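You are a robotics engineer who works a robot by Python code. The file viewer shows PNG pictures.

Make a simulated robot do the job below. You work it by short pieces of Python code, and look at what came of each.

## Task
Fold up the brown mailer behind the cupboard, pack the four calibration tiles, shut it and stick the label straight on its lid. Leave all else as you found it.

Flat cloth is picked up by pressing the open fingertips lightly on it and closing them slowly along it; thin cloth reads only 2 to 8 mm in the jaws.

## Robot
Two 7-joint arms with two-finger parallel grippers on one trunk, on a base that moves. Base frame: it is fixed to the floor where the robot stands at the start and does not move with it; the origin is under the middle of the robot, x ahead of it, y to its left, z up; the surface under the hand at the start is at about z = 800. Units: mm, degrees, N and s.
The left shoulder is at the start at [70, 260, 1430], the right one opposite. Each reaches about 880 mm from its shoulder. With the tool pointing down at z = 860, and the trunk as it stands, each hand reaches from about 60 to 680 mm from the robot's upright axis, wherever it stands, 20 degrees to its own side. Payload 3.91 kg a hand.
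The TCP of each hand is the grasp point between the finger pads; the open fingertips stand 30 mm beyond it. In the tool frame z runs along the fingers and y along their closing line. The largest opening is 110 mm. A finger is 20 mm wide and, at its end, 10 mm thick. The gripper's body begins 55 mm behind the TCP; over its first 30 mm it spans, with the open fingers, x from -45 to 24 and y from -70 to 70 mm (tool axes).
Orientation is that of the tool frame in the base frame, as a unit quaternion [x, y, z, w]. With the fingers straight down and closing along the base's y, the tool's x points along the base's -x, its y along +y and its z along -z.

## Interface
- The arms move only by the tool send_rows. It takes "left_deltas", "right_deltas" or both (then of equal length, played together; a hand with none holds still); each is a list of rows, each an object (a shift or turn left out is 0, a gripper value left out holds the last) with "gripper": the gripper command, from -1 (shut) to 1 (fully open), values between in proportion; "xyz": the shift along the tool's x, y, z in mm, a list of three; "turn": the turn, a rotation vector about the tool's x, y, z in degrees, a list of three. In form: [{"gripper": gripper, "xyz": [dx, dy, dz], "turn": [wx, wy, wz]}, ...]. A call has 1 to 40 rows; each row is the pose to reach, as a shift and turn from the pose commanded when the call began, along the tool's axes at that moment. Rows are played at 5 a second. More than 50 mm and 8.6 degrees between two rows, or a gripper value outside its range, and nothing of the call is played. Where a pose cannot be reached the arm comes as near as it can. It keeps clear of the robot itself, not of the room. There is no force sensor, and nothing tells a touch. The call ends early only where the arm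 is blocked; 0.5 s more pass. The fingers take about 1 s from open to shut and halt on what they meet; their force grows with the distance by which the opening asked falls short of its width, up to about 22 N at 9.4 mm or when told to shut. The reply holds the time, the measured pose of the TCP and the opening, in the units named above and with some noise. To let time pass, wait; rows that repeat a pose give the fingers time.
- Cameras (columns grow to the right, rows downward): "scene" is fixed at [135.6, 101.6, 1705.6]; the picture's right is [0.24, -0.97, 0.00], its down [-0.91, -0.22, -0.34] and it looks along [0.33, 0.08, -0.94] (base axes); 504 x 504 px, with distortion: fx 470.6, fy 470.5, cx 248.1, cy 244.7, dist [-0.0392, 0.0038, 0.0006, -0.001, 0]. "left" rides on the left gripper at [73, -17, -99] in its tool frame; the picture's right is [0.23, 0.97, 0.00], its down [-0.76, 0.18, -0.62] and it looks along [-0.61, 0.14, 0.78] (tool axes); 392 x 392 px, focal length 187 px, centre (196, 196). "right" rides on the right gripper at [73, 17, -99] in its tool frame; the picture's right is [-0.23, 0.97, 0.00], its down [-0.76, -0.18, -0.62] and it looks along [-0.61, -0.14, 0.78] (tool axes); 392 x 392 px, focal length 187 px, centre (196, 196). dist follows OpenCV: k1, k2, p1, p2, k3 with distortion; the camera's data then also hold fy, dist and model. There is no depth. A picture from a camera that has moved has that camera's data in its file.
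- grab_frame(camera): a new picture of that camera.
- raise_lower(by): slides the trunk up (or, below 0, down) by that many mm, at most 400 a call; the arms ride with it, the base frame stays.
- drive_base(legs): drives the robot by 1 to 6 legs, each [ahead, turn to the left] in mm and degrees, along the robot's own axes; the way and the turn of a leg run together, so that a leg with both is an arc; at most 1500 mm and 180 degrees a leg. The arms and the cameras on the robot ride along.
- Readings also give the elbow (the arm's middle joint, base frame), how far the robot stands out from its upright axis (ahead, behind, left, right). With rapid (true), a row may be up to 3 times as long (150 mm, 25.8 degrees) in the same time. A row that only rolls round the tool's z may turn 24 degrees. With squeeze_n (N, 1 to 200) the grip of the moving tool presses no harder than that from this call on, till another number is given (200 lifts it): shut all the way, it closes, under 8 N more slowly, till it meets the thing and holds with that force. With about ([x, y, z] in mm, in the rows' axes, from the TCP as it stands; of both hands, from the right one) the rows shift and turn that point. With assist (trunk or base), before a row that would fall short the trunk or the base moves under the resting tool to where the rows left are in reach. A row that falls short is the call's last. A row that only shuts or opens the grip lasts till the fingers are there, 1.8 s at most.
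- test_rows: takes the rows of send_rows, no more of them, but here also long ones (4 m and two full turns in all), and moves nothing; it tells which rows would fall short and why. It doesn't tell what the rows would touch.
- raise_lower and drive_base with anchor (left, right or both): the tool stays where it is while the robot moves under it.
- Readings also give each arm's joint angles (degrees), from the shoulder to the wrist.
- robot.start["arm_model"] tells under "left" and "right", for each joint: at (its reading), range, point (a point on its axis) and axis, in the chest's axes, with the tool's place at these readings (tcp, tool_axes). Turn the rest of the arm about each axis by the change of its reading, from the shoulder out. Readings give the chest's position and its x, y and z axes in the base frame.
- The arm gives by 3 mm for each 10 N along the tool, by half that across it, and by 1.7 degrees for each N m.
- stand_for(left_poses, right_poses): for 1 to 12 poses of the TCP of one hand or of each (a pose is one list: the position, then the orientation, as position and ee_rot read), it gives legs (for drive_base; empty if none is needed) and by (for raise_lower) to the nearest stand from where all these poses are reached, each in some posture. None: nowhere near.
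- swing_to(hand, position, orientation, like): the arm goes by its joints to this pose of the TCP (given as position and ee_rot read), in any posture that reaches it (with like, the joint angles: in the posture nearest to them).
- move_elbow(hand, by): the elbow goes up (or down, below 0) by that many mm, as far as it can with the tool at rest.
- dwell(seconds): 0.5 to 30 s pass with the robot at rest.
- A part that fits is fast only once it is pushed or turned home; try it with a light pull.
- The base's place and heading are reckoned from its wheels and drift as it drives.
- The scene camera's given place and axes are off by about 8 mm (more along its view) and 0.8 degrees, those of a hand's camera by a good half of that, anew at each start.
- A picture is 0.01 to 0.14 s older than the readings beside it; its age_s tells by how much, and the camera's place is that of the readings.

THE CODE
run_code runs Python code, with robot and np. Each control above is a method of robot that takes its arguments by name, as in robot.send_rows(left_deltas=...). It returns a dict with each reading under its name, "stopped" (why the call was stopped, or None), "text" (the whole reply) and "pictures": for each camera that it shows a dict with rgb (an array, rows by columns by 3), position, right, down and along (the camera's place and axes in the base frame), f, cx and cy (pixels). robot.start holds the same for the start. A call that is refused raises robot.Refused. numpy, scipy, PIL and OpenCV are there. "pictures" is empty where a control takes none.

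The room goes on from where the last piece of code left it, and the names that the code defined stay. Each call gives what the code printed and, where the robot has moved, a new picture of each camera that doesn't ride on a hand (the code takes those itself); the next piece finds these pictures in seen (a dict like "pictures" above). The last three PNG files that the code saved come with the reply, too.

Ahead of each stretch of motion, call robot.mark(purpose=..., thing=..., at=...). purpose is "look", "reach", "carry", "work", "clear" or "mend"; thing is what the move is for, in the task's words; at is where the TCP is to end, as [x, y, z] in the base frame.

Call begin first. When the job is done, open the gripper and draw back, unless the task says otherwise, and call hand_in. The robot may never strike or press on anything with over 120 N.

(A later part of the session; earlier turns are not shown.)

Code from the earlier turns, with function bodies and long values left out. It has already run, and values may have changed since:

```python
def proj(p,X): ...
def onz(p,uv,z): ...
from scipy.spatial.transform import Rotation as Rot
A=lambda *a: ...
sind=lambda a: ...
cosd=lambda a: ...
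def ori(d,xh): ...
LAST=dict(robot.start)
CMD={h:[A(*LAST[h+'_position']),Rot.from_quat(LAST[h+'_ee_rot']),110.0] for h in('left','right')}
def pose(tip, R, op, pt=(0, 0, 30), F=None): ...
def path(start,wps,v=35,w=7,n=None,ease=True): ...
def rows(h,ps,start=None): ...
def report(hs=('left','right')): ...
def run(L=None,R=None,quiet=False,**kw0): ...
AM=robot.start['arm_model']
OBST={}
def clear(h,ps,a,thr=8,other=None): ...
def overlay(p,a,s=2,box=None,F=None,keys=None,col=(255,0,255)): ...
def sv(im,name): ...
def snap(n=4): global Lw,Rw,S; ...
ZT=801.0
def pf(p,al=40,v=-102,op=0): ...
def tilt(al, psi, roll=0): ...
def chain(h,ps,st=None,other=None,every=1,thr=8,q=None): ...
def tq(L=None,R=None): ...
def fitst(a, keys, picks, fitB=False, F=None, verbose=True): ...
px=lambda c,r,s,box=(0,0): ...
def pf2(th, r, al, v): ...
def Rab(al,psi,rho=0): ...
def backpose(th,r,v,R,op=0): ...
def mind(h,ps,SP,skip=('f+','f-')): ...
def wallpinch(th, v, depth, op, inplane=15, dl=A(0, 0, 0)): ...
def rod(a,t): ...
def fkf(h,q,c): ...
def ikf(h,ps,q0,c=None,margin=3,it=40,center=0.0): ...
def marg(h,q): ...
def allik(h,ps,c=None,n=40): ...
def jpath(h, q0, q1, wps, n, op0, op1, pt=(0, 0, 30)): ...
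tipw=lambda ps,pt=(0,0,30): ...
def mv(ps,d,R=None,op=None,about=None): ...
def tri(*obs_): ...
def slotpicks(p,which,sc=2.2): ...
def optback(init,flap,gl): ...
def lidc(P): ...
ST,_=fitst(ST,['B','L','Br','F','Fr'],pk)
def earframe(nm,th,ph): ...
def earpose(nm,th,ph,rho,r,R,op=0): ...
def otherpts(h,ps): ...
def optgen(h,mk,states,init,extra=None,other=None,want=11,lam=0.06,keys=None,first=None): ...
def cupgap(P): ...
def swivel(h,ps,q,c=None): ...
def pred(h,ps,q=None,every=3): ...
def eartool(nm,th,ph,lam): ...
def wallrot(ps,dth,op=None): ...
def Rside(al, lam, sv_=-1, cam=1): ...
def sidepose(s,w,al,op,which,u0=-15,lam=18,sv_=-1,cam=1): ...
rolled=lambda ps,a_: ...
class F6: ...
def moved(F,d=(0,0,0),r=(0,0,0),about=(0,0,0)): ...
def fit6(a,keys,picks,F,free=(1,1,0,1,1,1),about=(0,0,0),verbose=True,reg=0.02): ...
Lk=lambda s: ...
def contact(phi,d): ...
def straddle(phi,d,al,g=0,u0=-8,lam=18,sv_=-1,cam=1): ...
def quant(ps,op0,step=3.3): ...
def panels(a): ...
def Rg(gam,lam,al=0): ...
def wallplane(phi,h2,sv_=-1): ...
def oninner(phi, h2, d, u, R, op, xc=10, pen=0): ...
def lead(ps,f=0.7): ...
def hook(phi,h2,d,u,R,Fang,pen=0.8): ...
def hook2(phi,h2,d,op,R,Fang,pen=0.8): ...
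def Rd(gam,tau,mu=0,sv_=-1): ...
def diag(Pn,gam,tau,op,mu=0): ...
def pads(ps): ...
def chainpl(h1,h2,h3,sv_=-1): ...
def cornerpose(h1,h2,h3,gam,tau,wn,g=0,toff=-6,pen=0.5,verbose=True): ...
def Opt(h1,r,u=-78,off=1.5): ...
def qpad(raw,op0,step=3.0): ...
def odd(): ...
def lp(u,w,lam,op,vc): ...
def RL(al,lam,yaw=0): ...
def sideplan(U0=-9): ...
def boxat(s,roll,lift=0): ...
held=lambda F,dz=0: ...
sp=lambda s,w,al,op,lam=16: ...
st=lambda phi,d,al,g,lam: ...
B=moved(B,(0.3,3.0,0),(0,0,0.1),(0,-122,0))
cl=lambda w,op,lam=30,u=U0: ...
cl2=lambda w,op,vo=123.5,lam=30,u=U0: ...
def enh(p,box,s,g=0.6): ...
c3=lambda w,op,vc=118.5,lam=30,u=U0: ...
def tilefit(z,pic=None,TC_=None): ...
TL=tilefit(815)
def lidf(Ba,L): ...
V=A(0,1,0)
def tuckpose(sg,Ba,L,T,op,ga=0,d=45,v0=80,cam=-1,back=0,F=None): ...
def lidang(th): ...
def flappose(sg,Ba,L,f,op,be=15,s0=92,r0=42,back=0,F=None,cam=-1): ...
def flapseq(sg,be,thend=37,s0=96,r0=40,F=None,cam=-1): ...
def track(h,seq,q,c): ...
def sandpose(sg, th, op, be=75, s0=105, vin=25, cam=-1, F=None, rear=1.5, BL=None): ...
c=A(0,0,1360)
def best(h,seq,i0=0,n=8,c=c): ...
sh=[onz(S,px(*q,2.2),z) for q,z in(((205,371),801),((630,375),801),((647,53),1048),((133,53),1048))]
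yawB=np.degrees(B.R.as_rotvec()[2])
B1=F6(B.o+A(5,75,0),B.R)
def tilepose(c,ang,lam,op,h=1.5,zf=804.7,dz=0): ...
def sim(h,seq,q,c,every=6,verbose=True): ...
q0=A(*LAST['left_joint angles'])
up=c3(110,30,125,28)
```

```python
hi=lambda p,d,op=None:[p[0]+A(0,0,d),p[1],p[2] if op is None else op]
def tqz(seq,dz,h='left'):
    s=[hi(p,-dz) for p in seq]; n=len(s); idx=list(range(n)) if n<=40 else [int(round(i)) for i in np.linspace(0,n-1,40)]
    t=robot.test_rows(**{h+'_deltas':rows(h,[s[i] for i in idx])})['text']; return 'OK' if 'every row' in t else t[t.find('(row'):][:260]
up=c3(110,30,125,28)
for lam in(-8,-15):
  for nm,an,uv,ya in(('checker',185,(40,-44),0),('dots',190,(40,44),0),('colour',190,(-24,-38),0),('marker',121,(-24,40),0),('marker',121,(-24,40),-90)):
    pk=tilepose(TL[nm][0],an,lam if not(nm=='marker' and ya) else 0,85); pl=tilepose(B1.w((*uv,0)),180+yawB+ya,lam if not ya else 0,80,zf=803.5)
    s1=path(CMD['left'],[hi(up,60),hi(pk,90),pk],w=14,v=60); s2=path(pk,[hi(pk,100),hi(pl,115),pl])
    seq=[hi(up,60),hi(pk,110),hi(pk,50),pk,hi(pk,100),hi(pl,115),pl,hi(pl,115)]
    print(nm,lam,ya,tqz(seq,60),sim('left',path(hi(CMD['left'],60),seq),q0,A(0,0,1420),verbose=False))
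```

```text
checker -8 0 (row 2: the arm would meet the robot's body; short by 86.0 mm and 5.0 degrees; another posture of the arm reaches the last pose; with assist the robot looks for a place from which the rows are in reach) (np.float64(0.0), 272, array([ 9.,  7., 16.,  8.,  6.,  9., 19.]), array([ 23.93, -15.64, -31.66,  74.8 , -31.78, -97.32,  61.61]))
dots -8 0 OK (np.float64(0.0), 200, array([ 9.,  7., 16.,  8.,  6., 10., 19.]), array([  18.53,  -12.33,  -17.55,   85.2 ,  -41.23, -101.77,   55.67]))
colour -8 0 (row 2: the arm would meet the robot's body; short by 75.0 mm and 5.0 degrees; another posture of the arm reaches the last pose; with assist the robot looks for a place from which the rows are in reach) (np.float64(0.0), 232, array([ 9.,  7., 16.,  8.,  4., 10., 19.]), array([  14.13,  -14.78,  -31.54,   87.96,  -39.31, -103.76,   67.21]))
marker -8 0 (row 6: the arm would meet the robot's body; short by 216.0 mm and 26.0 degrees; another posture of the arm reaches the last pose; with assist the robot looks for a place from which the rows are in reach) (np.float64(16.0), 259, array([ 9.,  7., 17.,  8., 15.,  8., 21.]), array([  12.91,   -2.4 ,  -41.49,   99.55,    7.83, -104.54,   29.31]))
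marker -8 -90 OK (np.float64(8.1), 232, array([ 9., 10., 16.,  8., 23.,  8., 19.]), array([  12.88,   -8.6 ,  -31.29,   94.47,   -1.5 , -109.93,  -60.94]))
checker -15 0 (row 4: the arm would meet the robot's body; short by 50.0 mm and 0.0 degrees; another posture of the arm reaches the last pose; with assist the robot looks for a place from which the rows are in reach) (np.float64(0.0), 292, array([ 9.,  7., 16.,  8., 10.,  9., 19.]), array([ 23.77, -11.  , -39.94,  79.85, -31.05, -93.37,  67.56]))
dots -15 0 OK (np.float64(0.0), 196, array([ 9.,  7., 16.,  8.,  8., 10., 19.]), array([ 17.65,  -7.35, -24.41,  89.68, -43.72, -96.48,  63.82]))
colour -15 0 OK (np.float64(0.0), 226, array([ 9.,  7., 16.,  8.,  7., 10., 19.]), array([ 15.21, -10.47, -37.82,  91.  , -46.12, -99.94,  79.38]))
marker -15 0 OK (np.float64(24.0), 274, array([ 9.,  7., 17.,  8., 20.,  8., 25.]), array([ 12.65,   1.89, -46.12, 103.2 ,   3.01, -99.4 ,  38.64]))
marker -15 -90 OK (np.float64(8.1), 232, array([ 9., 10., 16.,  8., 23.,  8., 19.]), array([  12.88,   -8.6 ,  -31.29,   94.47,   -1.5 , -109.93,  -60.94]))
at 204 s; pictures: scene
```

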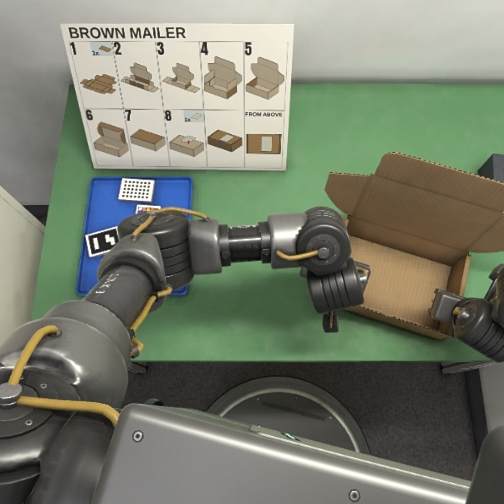

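```python
sh_=lambda t:'OK' if t=='OK' else t[1:t.find('; another')][:75].replace('the arm would meet the robot','').replace('short by','')
for dz in(0,60):
  for nm,opts in(('checker',[(185,-30),(185,-22),(185,-15),(185,0),(5,0),(5,15),(5,25),(95,0),(95,-12),(95,-25),(-85,12),(-85,25)]),('marker',[(121,0),(121,-12),(121,-25),(-59,0),(-59,15),(211,-15),(31,15)])):
    for an,lam in opts:
        pk=tilepose(TL[nm][0],an,lam,85)
        seq=[hi(up,dz)]+path(hi(up,dz),[hi(pk,90),pk,hi(pk,100)],v=50,w=8)
        r=sim('left',seq,q0,A(0,0,1360+dz),verbose=False)
        print(dz,nm,an,lam,sh_(tqz(seq,dz)),len(seq),'| gap',r[1],r[3].round())
```

```text
0 checker 185 -30 row 12: 's body;  8.0 mm and 0.0 degree 17 | gap 219 [-10.   5.   3. 132.  66. -94. -60.]
0 checker 185 -22 row 13: 's body;  12.0 mm and 0.0 degre 17 | gap 144 [ -10.   18.   -7.  130.   58. -102.  -38.]
0 checker 185 -15 row 8: 's body;  23.0 mm and 1.0 degree 17 | gap 325 [   1.  -13.   35.  128.  -10. -109.  -23.]
0 checker 185 0 row 6: 's body;  38.0 mm and 3.0 degree 17 | gap 240 [ -10.    1.   12.  123.    9. -112.  -17.]
0 checker 5 0 row 15: 's body;  9.0 mm and 4.0 degree 33 | gap 341 [  13.  -20.   54.  120.  -62. -112. -169.]
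0 checker 5 15 row 22: 's body;  3.0 mm and 3.0 degree 33 | gap 329 [   9.  -20.   51.  125.  -59. -107. -169.]
0 checker 5 25 row 22: 's body;  9.0 mm and 9.0 degree 33 | gap 321 [   1.  -20.   48.  129.  -56.  -91. -169.]
0 checker 95 0 row 6: 's body;  22.0 mm and 4.0 degree 21 | gap 225 [ -10.    4.   10.  123.   14. -112. -108.]
0 checker 95 -12 row 10: 's body;  14.0 mm and 4.0 degre 21 | gap 305 [  -5.  -11.   27.  122.    5. -112. -121.]
0 checker 95 -25 row 9: 's body;  5.0 mm and 1.0 degrees 21 | gap 320 [  -7.  -12.   31.  121.   18. -112. -137.]
0 checker -85 12 row 13: joint 6 at its end (1 is at the shoulder);  18.0 mm and 7.0 24 | gap 286 [  -8.   -6.   19.  123.   18. -112.   57.]
0 checker -85 25 row 11: joint 6 at its end (1 is at the shoulder);  11.0 mm and 3.0 25 | gap 322 [   1.  -20.   52.  121.  -14. -112.   50.]
0 marker 121 0 row 6: 's body;  34.0 mm and 3.0 degree 21 | gap 213 [  -0.    5.   27.  112.   11. -112.  -98.]
0 marker 121 -12 row 10: joint 6 at its end (1 is at the shoulder);  21.0 mm and 3.0 21 | gap 267 [   5.   -6.   40.  113.   11. -112. -111.]
0 marker 121 -25 row 9: 's body;  4.0 mm and 0.0 degrees 21 | gap 288 [  11.  -16.   53.  113.   11. -112. -123.]
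0 marker -59 0 row 18: joint 6 at its end (1 is at the shoulder);  4.0 mm and 3.0  27 | gap 229 [   8.   -4.   44.  112.  -19. -112.   93.]
0 marker -59 15 row 15: joint 6 at its end (1 is at the shoulder);  11.0 mm and 4.0 27 | gap 271 [   5.   -7.   41.  112.   14. -112.   65.]
0 marker 211 -15 row 10: 's body;  21.0 mm and 2.0 degre 21 | gap 262 [  10.   -5.   48.  118.  -20. -107.    1.]
0 marker 31 15 OK 30 | gap 257 [  24.  -12.   72.  116.  -57. -110. -168.]
60 checker 185 -30 row 10: 's body;  20.0 mm and 1.0 degre 17 | gap 337 [  70.  -20.  131.  121.   44.  -71. -169.]
60 checker 185 -22 row 12: 's body;  30.0 mm and 0.0 degre 17 | gap 336 [ -2. -20.  40. 121.  -1. -89. -39.]
60 checker 185 -15 row 13: 's body;  40.0 mm and 0.0 degre 17 | gap 299 [ -1. -15.  40. 119. -20. -97. -18.]
60 checker 185 0 row 6: 's body;  23.0 mm and 2.0 degree 17 | gap 268 [   3.   -7.   32.  112.  -21. -112.   -7.]
60 checker 5 0 row 16: 's body;  13.0 mm and 7.0 degre 32 | gap 270 [  12.  -16.   52.  110.  -60. -112. -169.]
60 checker 5 15 row 21: 's body;  5.0 mm and 4.0 degree 32 | gap 186 [  11.  -20.   62.  116.  -70.  -98. -169.]
60 checker 5 25 row 21: 's body;  10.0 mm and 7.0 degre 33 | gap 72 [-10.  29.   8. 120. -78. -63. -88.]
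60 checker 95 0 OK 21 | gap 262 [   0.   -2.   23.  112.   -5. -112. -103.]
60 checker 95 -12 row 12: 's body;  13.0 mm and 5.0 degre 21 | gap 293 [   0.   -6.   27.  111.   15. -112. -126.]
60 checker 95 -25 row 10: 's body;  28.0 mm and 7.0 degre 20 | gap 313 [   8.  -20.   53.  109.   -7. -112. -130.]
60 checker -85 12 row 24: joint 6 at its end (1 is at the shoulder);  6.0 mm and 0.0  24 | gap 298 [   0.   -7.   28.  111.   13. -112.   54.]
60 checker -85 25 row 12: joint 6 at its end (1 is at the shoulder);  20.0 mm and 7.0 24 | gap 327 [   3.  -15.   41.  109.   12. -112.   42.]
60 marker 121 0 OK 21 | gap 230 [  11.    1.   44.  100.  -20. -110.  -84.]
60 marker 121 -12 OK 21 | gap 269 [  15.   -1.   53.   99.   -4. -112. -106.]
60 marker 121 -25 row 11: 's body;  18.0 mm and 3.0 degre 21 | gap 275 [  20.   -5.   64.   98.    5. -112. -124.]
60 marker -59 0 OK 27 | gap 232 [   9.    3.   40.  101.  -12. -110.   92.]
60 marker -59 15 OK 27 | gap 270 [  16.   -2.   55.   99.    0. -112.   68.]
60 marker 211 -15 OK 21 | gap 230 [  6.  -4.  48. 109. -27. -96.   9.]
60 marker 31 15 OK 29 | gap 208 [  11.   -6.   58.  108.  -49.  -97. -159.]
at 204 s; pictures: scene
```

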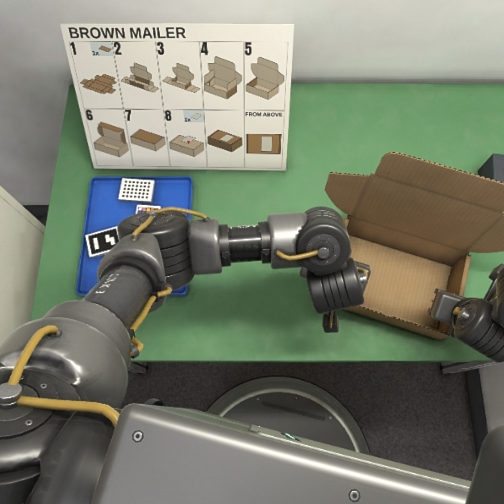

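```python
def chain(items,F,dz,h0=45,h1=108):
    seq=[]
    for nm,an,lam,uv,ap in items:
        pk=tilepose(TL[nm][0],an,lam,85); pl=tilepose(F.w((*uv,0)),ap+yawB,lam,80,zf=803.5)
        mid=lambda a,b,s,z:[np.r_[(a[0]+(b[0]-a[0])*s)[:2],z],a[1]*Rot.from_rotvec((a[1].inv()*b[1]).as_rotvec()*s),80]
        seq+=[hi(pk,h0),pk,hi(pk,h0),mid(pk,pl,0.5,pl[0][2]+h1),hi(pl,h1),pl,hi(pl,h1),mid(pk,pl,0.5,pl[0][2]+h1)]
    return seq
for dz in(45,62):
  for sh in(75,110):
    F=F6(B.o+A(5,sh,0),B.R)
    for items in([('checker',95,0,(-24,-44),90),('marker',121,0,(-24,44),90)],[('checker',95,-7,(-24,-44),90),('marker',121,-10,(-24,44),90)],[('marker',121,-12,(-24,-44),90),('checker',95,0,(-24,44),90)],
                 [('dots',190,-13,(38,-44),180),('colour',100,-10,(38,44),180)],[('dots',190,-13,(38,-44),180),('colour',190,-13,(35,40),180)]):
        seq=[hi(up,dz)]+chain(items,F,dz)
        r=sim('left',path(hi(CMD['left'],dz),seq),q0,A(0,0,1360+dz),verbose=False)
        print(dz,sh,[(i[0],i[1],i[2]) for i in items],sh_(tqz(seq,dz)),r[:3])
```

```text
45 75 [('checker', 95, 0), ('marker', 121, 0)] row 6: 's body;  54.0 mm and 1.0 degree (np.float64(23.8), 228, array([ 9.,  7., 17.,  9., 17.,  8., 19.]))
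45 75 [('checker', 95, -7), ('marker', 121, -10)] row 6: 's body;  54.0 mm and 1.0 degree (np.float64(22.4), 263, array([ 9.,  7., 16.,  8., 14.,  8., 20.]))
45 75 [('marker', 121, -12), ('checker', 95, 0)] row 6: 's body;  66.0 mm and 4.0 degree (np.float64(24.0), 248, array([ 9.,  7., 16.,  8., 15.,  8., 21.]))
45 75 [('dots', 190, -13), ('colour', 100, -10)] OK (np.float64(0.0), 196, array([ 9.,  7., 16.,  9.,  6., 10., 19.]))
45 75 [('dots', 190, -13), ('colour', 190, -13)] OK (np.float64(0.0), 197, array([ 9.,  7., 16.,  9.,  7., 10., 19.]))
45 110 [('checker', 95, 0), ('marker', 121, 0)] row 6: 's body;  34.0 mm and 1.0 degree (np.float64(23.7), 228, array([ 9., 10., 23.,  9., 29.,  9., 19.]))
45 110 [('checker', 95, -7), ('marker', 121, -10)] row 6: 's body;  25.0 mm and 1.0 degree (np.float64(24.7), 264, array([ 9.,  7., 16.,  8., 14.,  8., 21.]))
45 110 [('marker', 121, -12), ('checker', 95, 0)] row 6: 's body;  41.0 mm and 3.0 degree (np.float64(24.6), 244, array([ 9.,  7., 16.,  8., 16.,  9., 22.]))
45 110 [('dots', 190, -13), ('colour', 100, -10)] OK (np.float64(0.0), 198, array([ 9.,  7., 16.,  9.,  7., 10., 19.]))
45 110 [('dots', 190, -13), ('colour', 190, -13)] OK (np.float64(0.0), 196, array([ 9.,  7., 16.,  9.,  7., 11., 19.]))
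62 75 [('checker', 95, 0), ('marker', 121, 0)] row 6: 's body;  43.0 mm and 1.0 degree (np.float64(0.5), 226, array([ 9.,  7., 16.,  9., 16.,  9., 19.]))
62 75 [('checker', 95, -7), ('marker', 121, -10)] row 6: 's body;  43.0 mm and 1.0 degree (np.float64(0.0), 265, array([ 9.,  7., 16.,  9., 13.,  9., 20.]))
62 75 [('marker', 121, -12), ('checker', 95, 0)] row 6: 's body;  56.0 mm and 4.0 degree (np.float64(0.6), 263, array([ 9.,  7., 16.,  9., 16.,  9., 21.]))
62 75 [('dots', 190, -13), ('colour', 100, -10)] OK (np.float64(0.0), 188, array([ 9.,  7., 16., 10.,  7., 12., 19.]))
62 75 [('dots', 190, -13), ('colour', 190, -13)] OK (np.float64(0.0), 188, array([ 9.,  7., 16., 10.,  9., 10., 19.]))
62 110 [('checker', 95, 0), ('marker', 121, 0)] row 6: 's body;  13.0 mm and 0.0 degree (np.float64(0.6), 226, array([ 9.,  8., 19.,  9., 21.,  9., 19.]))
62 110 [('checker', 95, -7), ('marker', 121, -10)] row 6: 's body;  13.0 mm and 0.0 degree (np.float64(0.3), 265, array([ 9.,  7., 16.,  9., 14.,  9., 21.]))
62 110 [('marker', 121, -12), ('checker', 95, 0)] row 6: 's body;  31.0 mm and 2.0 degree (np.float64(0.8), 264, array([ 9.,  7., 16.,  9., 16.,  9., 22.]))
62 110 [('dots', 190, -13), ('colour', 100, -10)] OK (np.float64(0.0), 189, array([ 9.,  7., 16.,  9.,  7., 12., 19.]))
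62 110 [('dots', 190, -13), ('colour', 190, -13)] OK (np.float64(0.0), 189, array([ 9.,  7., 16.,  9.,  8., 10., 19.]))
at 204 s; pictures: scene
```

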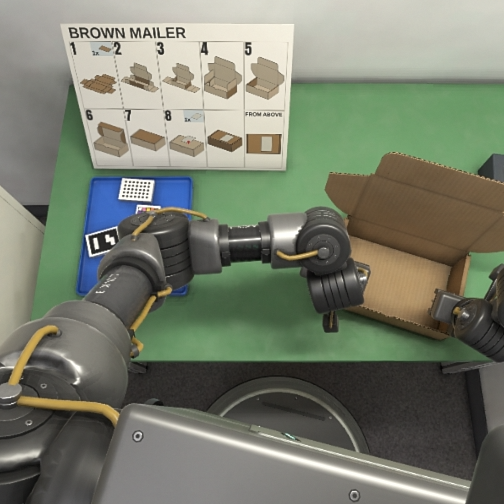

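```python
dz=62
for dx in(25,45,65):
  for sh in(100,130):
    F=F6(B.o+A(dx,sh,0),B.R); o=[]
    for items in([('checker',95,0,(-24,-42),90),('marker',121,0,(-24,42),90)],[('checker',95,-7,(-24,-42),90),('marker',121,-10,(-24,42),90)],
                 [('dots',190,-13,(38,-44),180),('colour',100,-10,(38,44),180)]):
        seq=[hi(up,dz)]+chain(items,F,dz)
        o.append(sh_(tqz(seq,dz)))
    print(dx,sh,o)
F=F6(B.o+A(45,120,0),B.R); cc=A(0,0,1422)
for h,sg in(('right',-1),('left',1)):
    for be in(60,75):
        o=best(h,[sandpose(sg,th,0,be,cam=1,F=F) for th in np.linspace(94,18,11)],5,c=cc); print(h,'sand',be,*(o[0] if o else ['none']))
    for be in(20,35):
        o=best(h,[flappose(sg,85,1,f,0,be,85,38,F=F) for f in np.linspace(0,105,12)],5,c=cc); print(h,'pinch',be,*(o[0] if o else ['none']))
```

```text
25 100 ["row 6: 's body;  20.0 mm and 0.0 degree", "row 6: 's body;  30.0 mm and 1.0 degree", 'OK']
25 130 ["row 7: 's body;  96.0 mm and 0.0 degree", "row 6: 's body;  12.0 mm and 0.0 degree", 'OK']
45 100 ["row 6: 's body;  31.0 mm and 1.0 degree", "row 6: 's body;  41.0 mm and 1.0 degree", 'OK']
45 130 ["row 7: 's body;  108.0 mm and 0.0 degre", "row 6: 's body;  24.0 mm and 1.0 degree", 'OK']
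65 100 ["row 6: 's body;  41.0 mm and 1.0 degree", "row 6: 's body;  52.0 mm and 1.0 degree", 'OK']
65 130 ["row 6: 's body;  12.0 mm and 0.0 degree", "row 6: 's body;  37.0 mm and 1.0 degree", 'OK']
right sand 60 0.0 [103.  53.  34.  49.  41.  83. 115.] [  66.   30. -106.   71.  -13.   32.   57.] [  37.   32. -112.   81.   43.    9.  -23.]
right sand 75 0.0 [ 97.  51.  57.  58.  59.  71. 133.] [ 51.  28. -81.  60. -25.  44.  39.] [ 31.  32. -90.  72.  17.  35. -30.]
right pinch 20 0.0 [88. 28. 32. 49.  7. 85. 55.] [  82.   21. -115.   75.  -45.   13. -117.] [  76.    5. -103.   83.  -77.  -28.    9.]
right pinch 35 0.0 [93. 22. 33. 40.  4. 57. 44.] [  72.   30. -103.   74.  -41.   17. -128.] [  77.   -1. -114.   89.  -80.  -41.   25.]
left sand 60 0.0 [101.  48.  45.  51.  54.  65. 132.] [  67.   25. -102.   53.  -30.   50.   40.] [ 35.  39. -99.  76.  26.  29. -24.]
left sand 75 0.0 [104.  45.  47.  38.  63.  47. 131.] [ 60.  22. -99.  40. -20.  68.  41.] [ 38.  33. -99.  60.  21.  52. -20.]
left pinch 20 0.0 [87. 37. 28. 51. 12. 86. 39.] [  83.   20. -119.   64.  -46.   24. -133.] [  76.   14. -102.   88.  -72.  -29.   -7.]
left pinch 35 0.0 [80. 32.  5. 40. 18. 71. 57.] [  86.   21. -142.   65.   -8.   40. -115.] [  81.    9. -119.   96.  -66.  -43.    9.]
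at 204 s; pictures: scene
```

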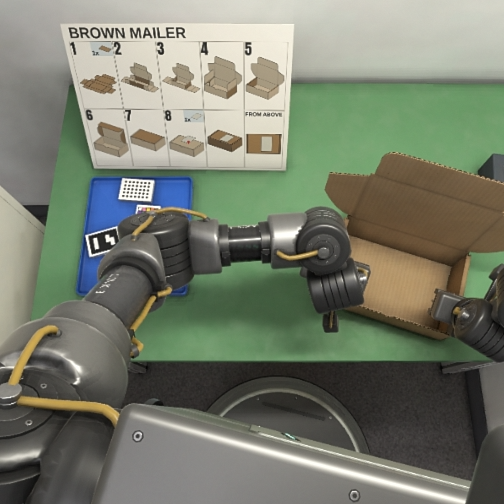

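```python
dz=62
for dx,sh in((10,90),(25,115),(40,125)):
    F=F6(B.o+A(dx,sh,0),B.R); o=[]
    for lam in(6,12,16):
        items=[('checker',95,lam,(-24,-42),90),('marker',121,lam,(-24,42),90)]
        seq=[hi(up,dz)]+chain(items,F,dz)
        r=sim('left',path(hi(CMD['left'],dz),seq),q0,A(0,0,1360+dz),verbose=False)
        print(dx,sh,lam,sh_(tqz(seq,dz)),r[:3])
    for lam in(-10,8):
        items=[('checker',185,lam,(-24,-44),180)]
        seq=[hi(up,dz)]+chain(items,F,dz); print('   near',lam,sh_(tqz(seq,dz)))
```

```text
10 90 6 row 6: 's body;  31.0 mm and 1.0 degree (np.float64(15.0), 202, array([ 9.,  8., 21., 10., 25.,  9., 19.]))
10 90 12 row 5: joint 6 at its end (1 is at the shoulder);  19.0 mm and 0.0  (np.float64(33.2), 174, array([ 9., 13., 28., 11., 39., 10., 19.]))
10 90 16 row 2: 's body;  219.0 mm and 54.0 degr (np.float64(47.9), 149, array([ 9., 10., 22., 11., 33., 10., 19.]))
   near -10 row 7: 's body;  12.0 mm and 0.0 degree
   near 8 row 2: 's body;  132.0 mm and 13.0 degr
25 115 6 row 6: 's body;  12.0 mm and 0.0 degree (np.float64(12.4), 203, array([ 9., 13., 28., 10., 39.,  9., 19.]))
25 115 12 row 5: joint 6 at its end (1 is at the shoulder);  10.0 mm and 0.0  (np.float64(27.4), 178, array([ 9., 12., 26., 10., 36., 10., 19.]))
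25 115 16 row 2: 's body;  219.0 mm and 54.0 degr (np.float64(40.5), 163, array([ 9., 16., 32., 11., 48.,  9., 19.]))
   near -10 OK
   near 8 row 2: 's body;  132.0 mm and 13.0 degr
40 125 6 row 7: 's body;  105.0 mm and 0.0 degre (np.float64(7.7), 203, array([ 9.,  9., 23., 10., 28.,  9., 19.]))
40 125 12 row 6: 's body;  23.0 mm and 1.0 degree (np.float64(25.5), 177, array([ 9., 12., 27., 10., 37.,  9., 19.]))
40 125 16 row 2: 's body;  219.0 mm and 54.0 degr (np.float64(38.5), 163, array([ 9., 13., 27., 11., 42., 10., 19.]))
   near -10 OK
   near 8 row 2: 's body;  132.0 mm and 13.0 degr
at 204 s; pictures: scene
```

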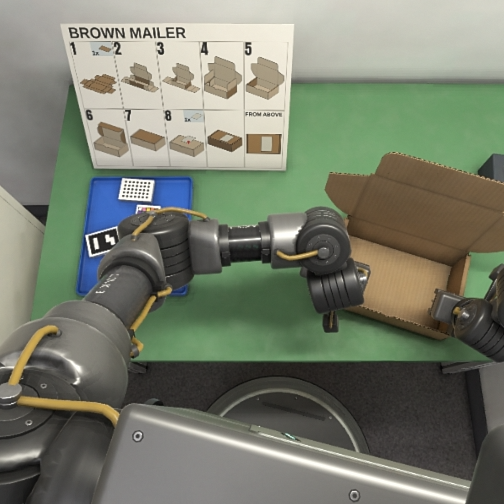

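```python
robot.mark(purpose='clear',thing='left side wall of the brown mailer',at=[float(x) for x in CMD['left'][0]+A(0,0,62)])
r=robot.raise_lower(by=62,anchor='right'); LAST.update(r); print(r['stopped'])
CMD['left']=hi(CMD['left'],62)
report()
print(r['text'][-300:])
```

```text
None
left pos [441.2  27.4 930.4] err(box) [-1.4   0.61 -0.08] roterr [0.05 0.07 0.06] open 23.5 q [40.3, 9.6, -75.2, 95.6, -76.0, -76.5, 147.2]
right pos [ 423.1 -207.3  845.3] err(box) [-2.56  1.34  2.58] roterr [ 0.57 -0.7   0.2 ] open 9.1 q [61.7, 25.9, -126.9, 99.3, -29.4, -56.7, -27.5]
t 206.1 chest [-0.2, -0.4, 1422.4] base [0.4, 0.5, -0.1]
9.4, -56.7, -27.5]
right_elbow: [369.0, -401.7, 1237.8]
trunk travel left (down, up): [-934.0, 6.0]
robot x, y, heading: [0.4, 0.5, -0.1]
stands out: [466.0, 284.0, 357.0, 483.0]
chest position: [-0.2, -0.4, 1422.4]
chest axes: [[1.0, 0.0002, 0.0002], [-0.0002, 1.0, -0.0002], [-0.0002, 0.0002, 1.0]]
at 206 s; pictures: scene
```

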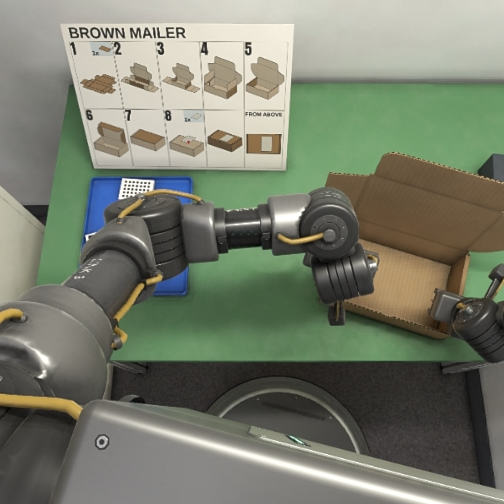

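```python
Bold=B; sft=A(25,120,0)
Bn=F6(B.o+sft+B.R.apply((-1.5,0.5,0)),B.R)
r0_=CMD['right']
slide=path(r0_,[[r0_[0]+sft+A(0,0,2.5),r0_[1],0.]],n=7)
e=slide[-1]
B=Bn
out1=[[e[0],e[1],20.],[e[0]+A(-2,0,4),e[1],28.]]
preR=flappose(-1,85,1,0,30,22,85,38,back=72)
w1=[e[0]+A(-10,0,88),e[1],30.]
Rm=e[1]*Rot.from_rotvec((e[1].inv()*preR[1]).as_rotvec()*0.62)
w2=pose((28,-168,205),B.R.inv()*Rm,30)
out2=path(out1[-1],[w1,w2,preR],v=40,w=8)
Rp=slide+out1+out2
pk=tilepose(TL['checker'][0],185,-10,88)
Lp=path(CMD['left'],[[CMD['left'][0]+A(-5,110,5),CMD['left'][1]*Rot.from_rotvec((CMD['left'][1].inv()*pk[1]).as_rotvec()*0.35),45],hi(pk,52)],v=36)
print(len(Lp),len(Rp),tq(Lp,Rp))
pred('left',Lp); pred('right',Rp,every=4)
for i,p_ in enumerate(Rp[9:]): print(i+9,B.b(tipw(p_,(0,0,30))).round(),clear('right',p_,ST,14))
for i,p_ in enumerate(Lp): 
    B=F6(Bold.o+(slide[min(i,6)][0]-r0_[0]),Bold.R); print(i,clear('left',p_,ST,14,Rp[i]),end=' ')
B=Bn
```

```text
12 25 OK
   0 [ 39.  12. -71.  97. -80. -76. 148.] [ 313.  308. 1135.] 0.0
   3 [ 50.  24. -84. 106. -79. -61. 161.] [ 345.  384. 1192.] 0.0
   6 [ 48.  40. -83. 111. -69. -52. 149.] [ 302.  478. 1217.] 0.0
   9 [ 43.  53. -82. 110. -57. -44. 134.] [ 245.  543. 1240.] 0.0
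   11 [ 40.  58. -82. 107. -52. -40. 128.] [ 220.  564. 1251.] 0.0
  min cupboard gap 3 max err 0.0
   0 [  60.   24. -124.   97.  -34.  -56.  -26.] [ 370. -394. 1232.] 0.0
   4 [  57.   15. -114.   89.  -46.  -56.  -21.] [ 374. -332. 1207.] 0.0
   8 [  55.   12. -109.   86.  -51.  -57.  -20.] [ 373. -308. 1199.] 0.0
   12 [  63.   13. -102.  104.  -79.  -56.    0.] [ 400. -316. 1244.] 0.0
   16 [  71.   30. -100.  116.  -61.  -40.  -46.] [ 393. -423. 1307.] 0.0
   20 [ 77.  37. -98. 107. -55. -14. -89.] [ 381. -464. 1345.] 0.0
   24 [  82.   31. -101.   87.  -58.    8. -119.] [ 405. -431. 1370.] 0.0
  min cupboard gap 883 max err 0.0
9 [  -4. -120.   45.] ['f+/Or 13', 'f-/Fr 12', 'f-/Br 12', 'f-/Ir 9', 'k+/Or 13', 'k-/Fr 12', 'k-/Ir 9']
10 [  -7. -120.   74.] ['f+/Or 14', 'f-/Fr 13', 'f-/Ir 9']
11 [  -9. -120.  100.] []
12 [  -8. -120.  119.] []
13 [  -6. -124.  137.] []
14 [  -2. -131.  154.] []
15 [   4. -141.  169.] []
16 [  10. -151.  183.] []
17 [  17. -160.  193.] []
18 [  25. -166.  202.] []
19 [  33. -170.  209.] []
20 [  44. -172.  214.] []
21 [  57. -174.  219.] []
22 [  70. -174.  222.] []
23 [  83. -175.  224.] []
24 [  94. -175.  225.] []
0 [] 1 [] 2 [] 3 [] 4 [] 5 [] 6 [] 7 [] 8 [] 9 [] 10 [] 11 []
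at 206 s; pictures: scene
```

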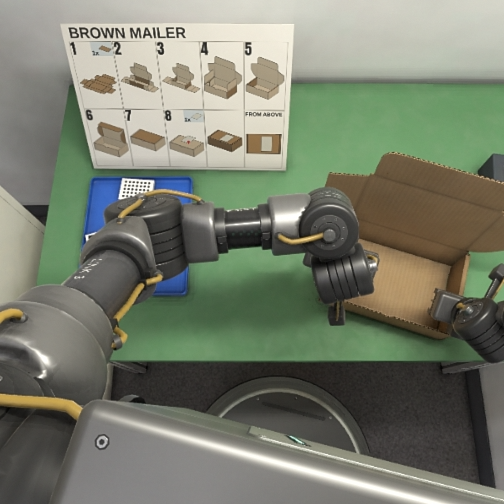

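```python
B=Bold
q0=A(*LAST['left_joint angles']); c=A(*LAST['chest position'])
hv=hi(pk,62)
for qq in ([3,2,15,110,10,-100,-20],[3,5,10,110,-30,-100,20],[3,10,5,108,-60,-100,50]):
    q1,e=ikf('left',hv,qq,c); print(q1.round(),e,fkf('left',q1,c)[2][3].round())
    for s in np.linspace(0,1,9):
        p,R,pts,_=fkf('left',q0+(q1-q0)*s,c); ps=[p,Rot.from_matrix(R),24]
        print('   ',tipw(ps,(0,0,30)).round(),R[:,2].round(2),R[:,0].round(2),round(cupgap(pts[3])-65),clear('left',ps,ST,20,CMD['right']))
```

```text
[ -6.  -4.  21. 111.  11. -94. -27.] 0.2830183336104402 [  60.  242. 1043.]
    [456.  25. 905.] [ 0.5  -0.04 -0.87] [-0.86  0.07 -0.5 ] 289 []
    [474. -13. 937.] [ 0.51 -0.13 -0.85] [-0.85  0.06 -0.52] 292 []
    [501. -19. 966.] [ 0.52 -0.17 -0.83] [-0.84  0.04 -0.54] 294 []
    [529.   7. 984.] [ 0.53 -0.17 -0.83] [-0.84  0.01 -0.54] 294 ['f+/L 14', 'f+/Ll 12', 'f-/L 13']
    [547.  60. 984.] [ 0.52 -0.13 -0.85] [-0.85 -0.01 -0.52] 292 ['f+/Ll -0', 'f-/Ll 1', 'k+/Ll 19', 'k-/Ll 14']
    [546. 133. 968.] [ 0.47 -0.08 -0.88] [-0.88 -0.03 -0.47] 290 []
    [519. 215. 938.] [ 0.39 -0.03 -0.92] [-0.92 -0.05 -0.39] 286 []
    [462. 297. 902.] [ 0.29  0.   -0.96] [-0.96 -0.07 -0.28] 282 []
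    [378. 371. 870.] [ 0.17  0.01 -0.98] [-0.98 -0.09 -0.17] 278 []
[ -1. -11.  37. 110. -27. -95.  -7.] 0.024755745823309732 [  85.  207. 1047.]
    [456.  25. 905.] [ 0.5  -0.04 -0.87] [-0.86  0.07 -0.5 ] 289 []
    [480. -13. 946.] [ 0.51 -0.14 -0.85] [-0.85  0.07 -0.52] 298 []
    [511. -18. 983.] [ 0.53 -0.19 -0.82] [-0.83  0.04 -0.55] 305 []
    [ 542.    9. 1005.] [ 0.55 -0.19 -0.82] [-0.83  0.02 -0.56] 309 ['f+/L 11', 'f+/Ll 3', 'f-/L 2', 'f-/T 10', 'f-/Ll 13', 'k-/L 20', 'k-/T 19']
    [ 562.   64. 1008.] [ 0.54 -0.15 -0.83] [-0.84 -0.01 -0.55] 312 ['f+/Ll 4', 'f-/Ll -1']
    [562. 137. 990.] [ 0.5  -0.1  -0.86] [-0.86 -0.03 -0.5 ] 314 []
    [533. 219. 955.] [ 0.43 -0.05 -0.9 ] [-0.9  -0.05 -0.42] 315 []
    [472. 301. 912.] [ 0.31 -0.01 -0.95] [-0.95 -0.07 -0.31] 316 []
    [378. 372. 870.] [ 0.17  0.02 -0.98] [-0.98 -0.09 -0.17] 317 []
[  5. -14.  51. 108. -57. -97.   9.] 0.028640628494897596 [ 122.  190. 1053.]
    [456.  25. 905.] [ 0.5  -0.04 -0.87] [-0.86  0.07 -0.5 ] 289 []
    [490.  -9. 955.] [ 0.52 -0.13 -0.84] [-0.84  0.07 -0.54] 301 []
    [528.  -8. 998.] [ 0.55 -0.18 -0.81] [-0.82  0.04 -0.57] 311 ['f+/L 12', 'f+/Ll 11', 'f-/L 14']
    [ 561.   25. 1024.] [ 0.57 -0.18 -0.8 ] [-0.81  0.02 -0.58] 319 ['f+/Ll 6', 'f-/L -3', 'f-/T -2', 'f-/Ll 1', 'k-/T 3']
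    [ 581.   83. 1028.] [ 0.57 -0.14 -0.81] [-0.82 -0.01 -0.58] 325 []
    [ 579.  158. 1009.] [ 0.53 -0.09 -0.84] [-0.85 -0.03 -0.53] 329 []
    [546. 238. 970.] [ 0.45 -0.03 -0.89] [-0.89 -0.05 -0.45] 333 []
    [479. 313. 920.] [ 0.33  0.01 -0.94] [-0.94 -0.07 -0.33] 337 []
    [378. 372. 870.] [ 0.17  0.02 -0.98] [-0.98 -0.09 -0.17] 342 []
at 206 s; pictures: none, as the robot has not moved
```

```python
def lowtrack(h,seq,q,c,lim=77,verbose=True,every=2,step=5):
    out=[]
    for i,p_ in enumerate(seq):
        q,e=ikf(h,p_,q,c,margin=7)
        for k in range(step):
            p,R,pts,axs=fkf(h,q,c); J=np.vstack([np.cross(axs,p-pts).T,axs.T*200]); nv=np.linalg.svd(J)[2][-1]; nv=nv/np.abs(nv).max()
            cand=[ikf(h,p_,q+s*2.5*nv,c,margin=7) for s in(1,-1)]; cand=[(fkf(h,a,c)[2][3][2],a) for a,e_ in cand if e_<1 and abs(a[4])<=lim]
            if cand:
                z,a=min(cand,key=lambda t:t[0])
                if z<pts[3][2]-0.1: q=a
        el=fkf(h,q,c)[2][3]; out.append((q,el,e))
        if verbose and(i%every==0 or i==len(seq)-1): print('  ',i,tipw(p_,(0,0,30)).round(),q.round(),el.round(),round(cupgap(el)-65),round(e,1))
    return out
for lam in(-10,-16,-22):
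    pk=tilepose(TL['checker'][0],185,lam,88)
    Lp=path(CMD['left'],[[CMD['left'][0]+A(0,170,0),CMD['left'][1],50],hi(pk,45),pk],v=36)
    print(lam,tq(Lp)); o=lowtrack('left',Lp,q0,c)
```

```text
-10 OK
   0 [457.  46. 904.] [ 35.  13. -68.  99. -69. -79. 134.] [ 293.  319. 1121.] 257 0.0
   2 [457.  99. 904.] [ 26.  22. -58. 106. -52. -79. 109.] [ 241.  375. 1104.] 191 0.0
   4 [457. 162. 904.] [ 14.  28. -45. 111. -37. -76.  84.] [ 175.  416. 1093.] 136 0.0
   6 [450. 233. 902.] [ -2.  13.  -6. 112. -53. -77.  61.] [  88.  342. 1052.] 187 0.0
   8 [414. 314. 887.] [  1. -14.  40. 112. -64. -88.  23.] [  99.  190. 1051.] 338 0.0
   10 [383. 366. 865.] [ -0. -13.  42. 110. -40. -91.  -0.] [  90.  197. 1049.] 328 0.0
   12 [378. 372. 831.] [ -4.  -7.  33. 104. -26. -87.  -2.] [  68.  231. 1044.] 290 0.0
   13 [378. 372. 808.] [ -6.  -4.  29.  99. -25. -82.   0.] [  60.  247. 1043.] 273 0.0
-16 OK
   0 [457.  46. 904.] [ 35.  13. -68.  99. -69. -79. 134.] [ 293.  319. 1121.] 257 0.0
   2 [457. 100. 904.] [ 26.  22. -58. 106. -52. -79. 109.] [ 241.  375. 1104.] 190 0.0
   4 [457. 162. 904.] [ 14.  28. -45. 111. -37. -76.  84.] [ 175.  416. 1093.] 136 0.0
   6 [450. 233. 902.] [ -2.  16. -10. 113. -47. -76.  60.] [  86.  361. 1057.] 168 0.2
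   8 [414. 314. 888.] [ -2.  -6.  33. 112. -77. -81.  45.] [  83.  238. 1044.] 287 0.0
   10 [384. 366. 866.] [  2. -11.  51. 108. -77. -85.  28.] [ 104.  209. 1048.] 319 0.0
   12 [379. 372. 832.] [ -7.   0.  32. 103. -57. -77.  31.] [  49.  276. 1044.] 242 0.0
   13 [379. 372. 809.] [ -9.   1.  27. 100. -40. -73.  19.] [  35.  280. 1045.] 235 0.1
-22 OK
   0 [457.  46. 904.] [ 35.  13. -68.  99. -69. -79. 134.] [ 293.  319. 1121.] 257 0.0
   2 [457. 100. 904.] [ 26.  22. -58. 106. -52. -79. 109.] [ 241.  376. 1104.] 190 0.0
   4 [457. 163. 904.] [ 14.  28. -45. 111. -37. -76.  84.] [ 175.  416. 1093.] 136 0.0
   6 [451. 233. 902.] [ -2.  20. -14. 113. -41. -74.  60.] [  86.  380. 1063.] 150 0.1
   8 [415. 314. 889.] [ -8.  -1.  24. 114. -58. -75.  37.] [  44.  268. 1044.] 248 0.1
   10 [384. 366. 867.] [ -8.  -3.  37. 111. -64. -74.  33.] [  43.  257. 1044.] 259 0.0
   12 [380. 372. 834.] [-11.  -4.  32. 106. -40. -71.  13.] [  24.  248. 1046.] 264 0.2
   13 [380. 372. 810.] [-11.  -5.  30. 102. -29. -67.   3.] [  21.  243. 1046.] 268 0.1
at 206 s; pictures: scene
```

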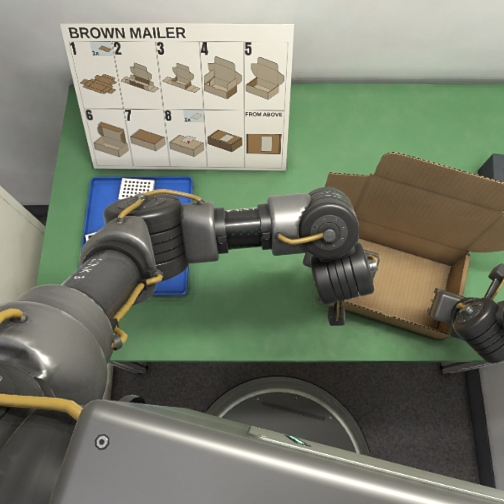

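```python
pk=tilepose(TL['checker'][0],185,-14,88)
Lall=path(CMD['left'],[[CMD['left'][0]+A(0,170,0),CMD['left'][1],50],hi(pk,48)],v=34)
print(len(Lall),[tipw(p_,(0,0,30)).round()[1] for p_ in Lall])
Lp=Lall[:7]
print(tq(Lp,slide))
robot.mark(purpose='reach',thing='checker calibration tile (the mailer is slid nearer meanwhile)',at=[float(x) for x in pk[0]])
run(Lp,slide); B=Bn
print(LAST['left_elbow'],cupgap(A(*LAST['left_elbow']))-65)
```

```text
13 [np.float64(45.0), np.float64(70.0), np.float64(97.0), np.float64(127.0), np.float64(159.0), np.float64(191.0), np.float64(223.0), np.float64(254.0), np.float64(283.0), np.float64(310.0), np.float64(335.0), np.float64(355.0), np.float64(372.0)]
OK
left pos [437.4 224.7 929.8] err(box) [-3.05  0.84  0.68] roterr [0.2  0.22 0.2 ] open 55.3 q [40.7, 41.9, -78.9, 112.4, -50.1, -62.5, 125.6]
right pos [449.5 -87.3 845.9] err(box) [-1.17  1.45  0.68] roterr [ 0.7  -0.59  0.12] open 9.1 q [56.6, 10.4, -113.7, 85.7, -48.0, -55.9, -18.8]
t 208.0 chest [0.0, -0.8, 1424.6] base [0.4, 0.5, -0.1]
[270.8, 490.6, 1198.4] 85.66622079999999
at 208 s; pictures: scene
```

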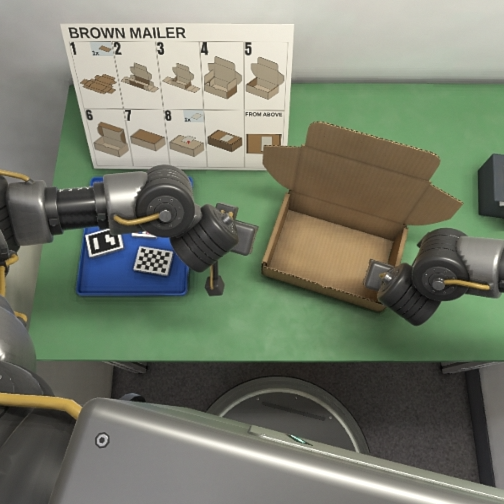

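```python
r=robot.move_elbow(hand='left',by=-140); LAST.update(r); print(r['stopped'],r['text'][-200:])
report(('left',)); print(LAST['left_elbow'],cupgap(A(*LAST['left_elbow']))-65)
Lp=Lall[7:]
print(tq(Lp+[pk])); pred('left',Lp+[pk],every=2)
```

```text
None [-934.0, 6.0]
robot x, y, heading: [0.4, 0.5, -0.1]
stands out: [488.0, 284.0, 449.0, 375.0]
chest position: [-0.5, -0.3, 1424.3]
chest axes: [[1.0, 0.0, 0.0001], [0.0, 1.0, 0.0], [-0.0001, 0.0, 1.0]]
left pos [436.9 224.4 929.5] err(box) [-3.53  0.5   0.38] roterr [0.2  0.33 0.2 ] open 55.3 q [0.5, 19.5, -15.5, 112.4, -49.2, -75.6, 68.5]
t 210.0 chest [-0.5, -0.3, 1424.3] base [0.4, 0.5, -0.1]
[104.7, 378.2, 1062.2] 155.6868652
OK
   0 [ -1.  13.  -2. 111. -63. -76.  69.] [  94.  347. 1056.] 0.0
   2 [ -0.  -3.  29. 108. -81. -83.  53.] [  96.  255. 1046.] 0.0
   4 [  3.  -9.  46. 106. -79. -87.  36.] [ 108.  221. 1049.] 0.0
   6 [ -9.  12.  17.  98. -54. -70.  45.] [  42.  346. 1056.] 0.0
  min cupboard gap 172 max err 0.0
at 210 s; pictures: scene
```

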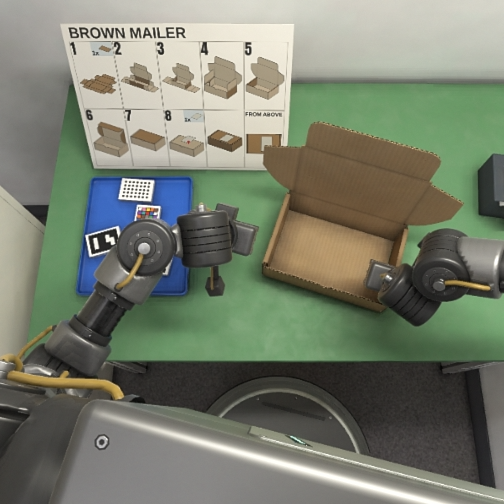

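```python
Rq=out1+out2
print(tq(Lp,Rq[:6]))
run(Lp,Rq[:6]); print(LAST['left_elbow'],cupgap(A(*LAST['left_elbow']))-65)
snap(5)
def tileov(p,s=2.6,z=814.3,names=None,TLx=None):
    im=overlay(p,None,s)
    for k,(c_,an) in (TLx or TL).items():
        e1=A(cosd(an),sind(an),0); e2=A(-sind(an),cosd(an),0); P=[A(c_[0],c_[1],z)+a_*35*e1+b_*25*e2 for a_,b_ in((1,1),(1,-1),(-1,-1),(-1,1))]
        for a_,b_ in zip(P,P[1:]+P[:1]):
            e=np.linspace(a_,b_,25); e=e[((e-p['position'])@p['along'])>20]
            for q in (proj(p,e)+0.5)*s:
                if 0<=q[0]<im.shape[1]-1 and 0<=q[1]<im.shape[0]-1: im[int(q[1]):int(q[1])+2,int(q[0]):int(q[0])+2]=(255,0,255)
    return im
sv(tileov(Lw),'l.png'); sv(overlay(Rw,ST,2.6),'r.png'); sv(overlay(S,ST,4.5,(250,100,480,330)),'s.png')
```

```text
OK
left pos [368.6 370.5 887.3] err(box) [-2.82 -0.88  1.57] roterr [ 0.07  0.1  -0.03] open 88.0 q [2.7, -11.4, 51.1, 106.4, -72.0, -89.2, 24.9]
right pos [438.6 -89.5 950.2] err(box) [-2.61  0.7   0.51] roterr [ 0.39 -0.25 -0.04] open 30.3 q [67.5, 10.9, -110.6, 105.3, -74.1, -53.2, 4.4]
t 212.2 chest [-0.3, -0.4, 1424.5] base [0.4, 0.5, -0.1]
[105.6, 208.9, 1050.0] 320.45904160000003
at 212 s; pictures: scene, l.png, r.png, s.png
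```

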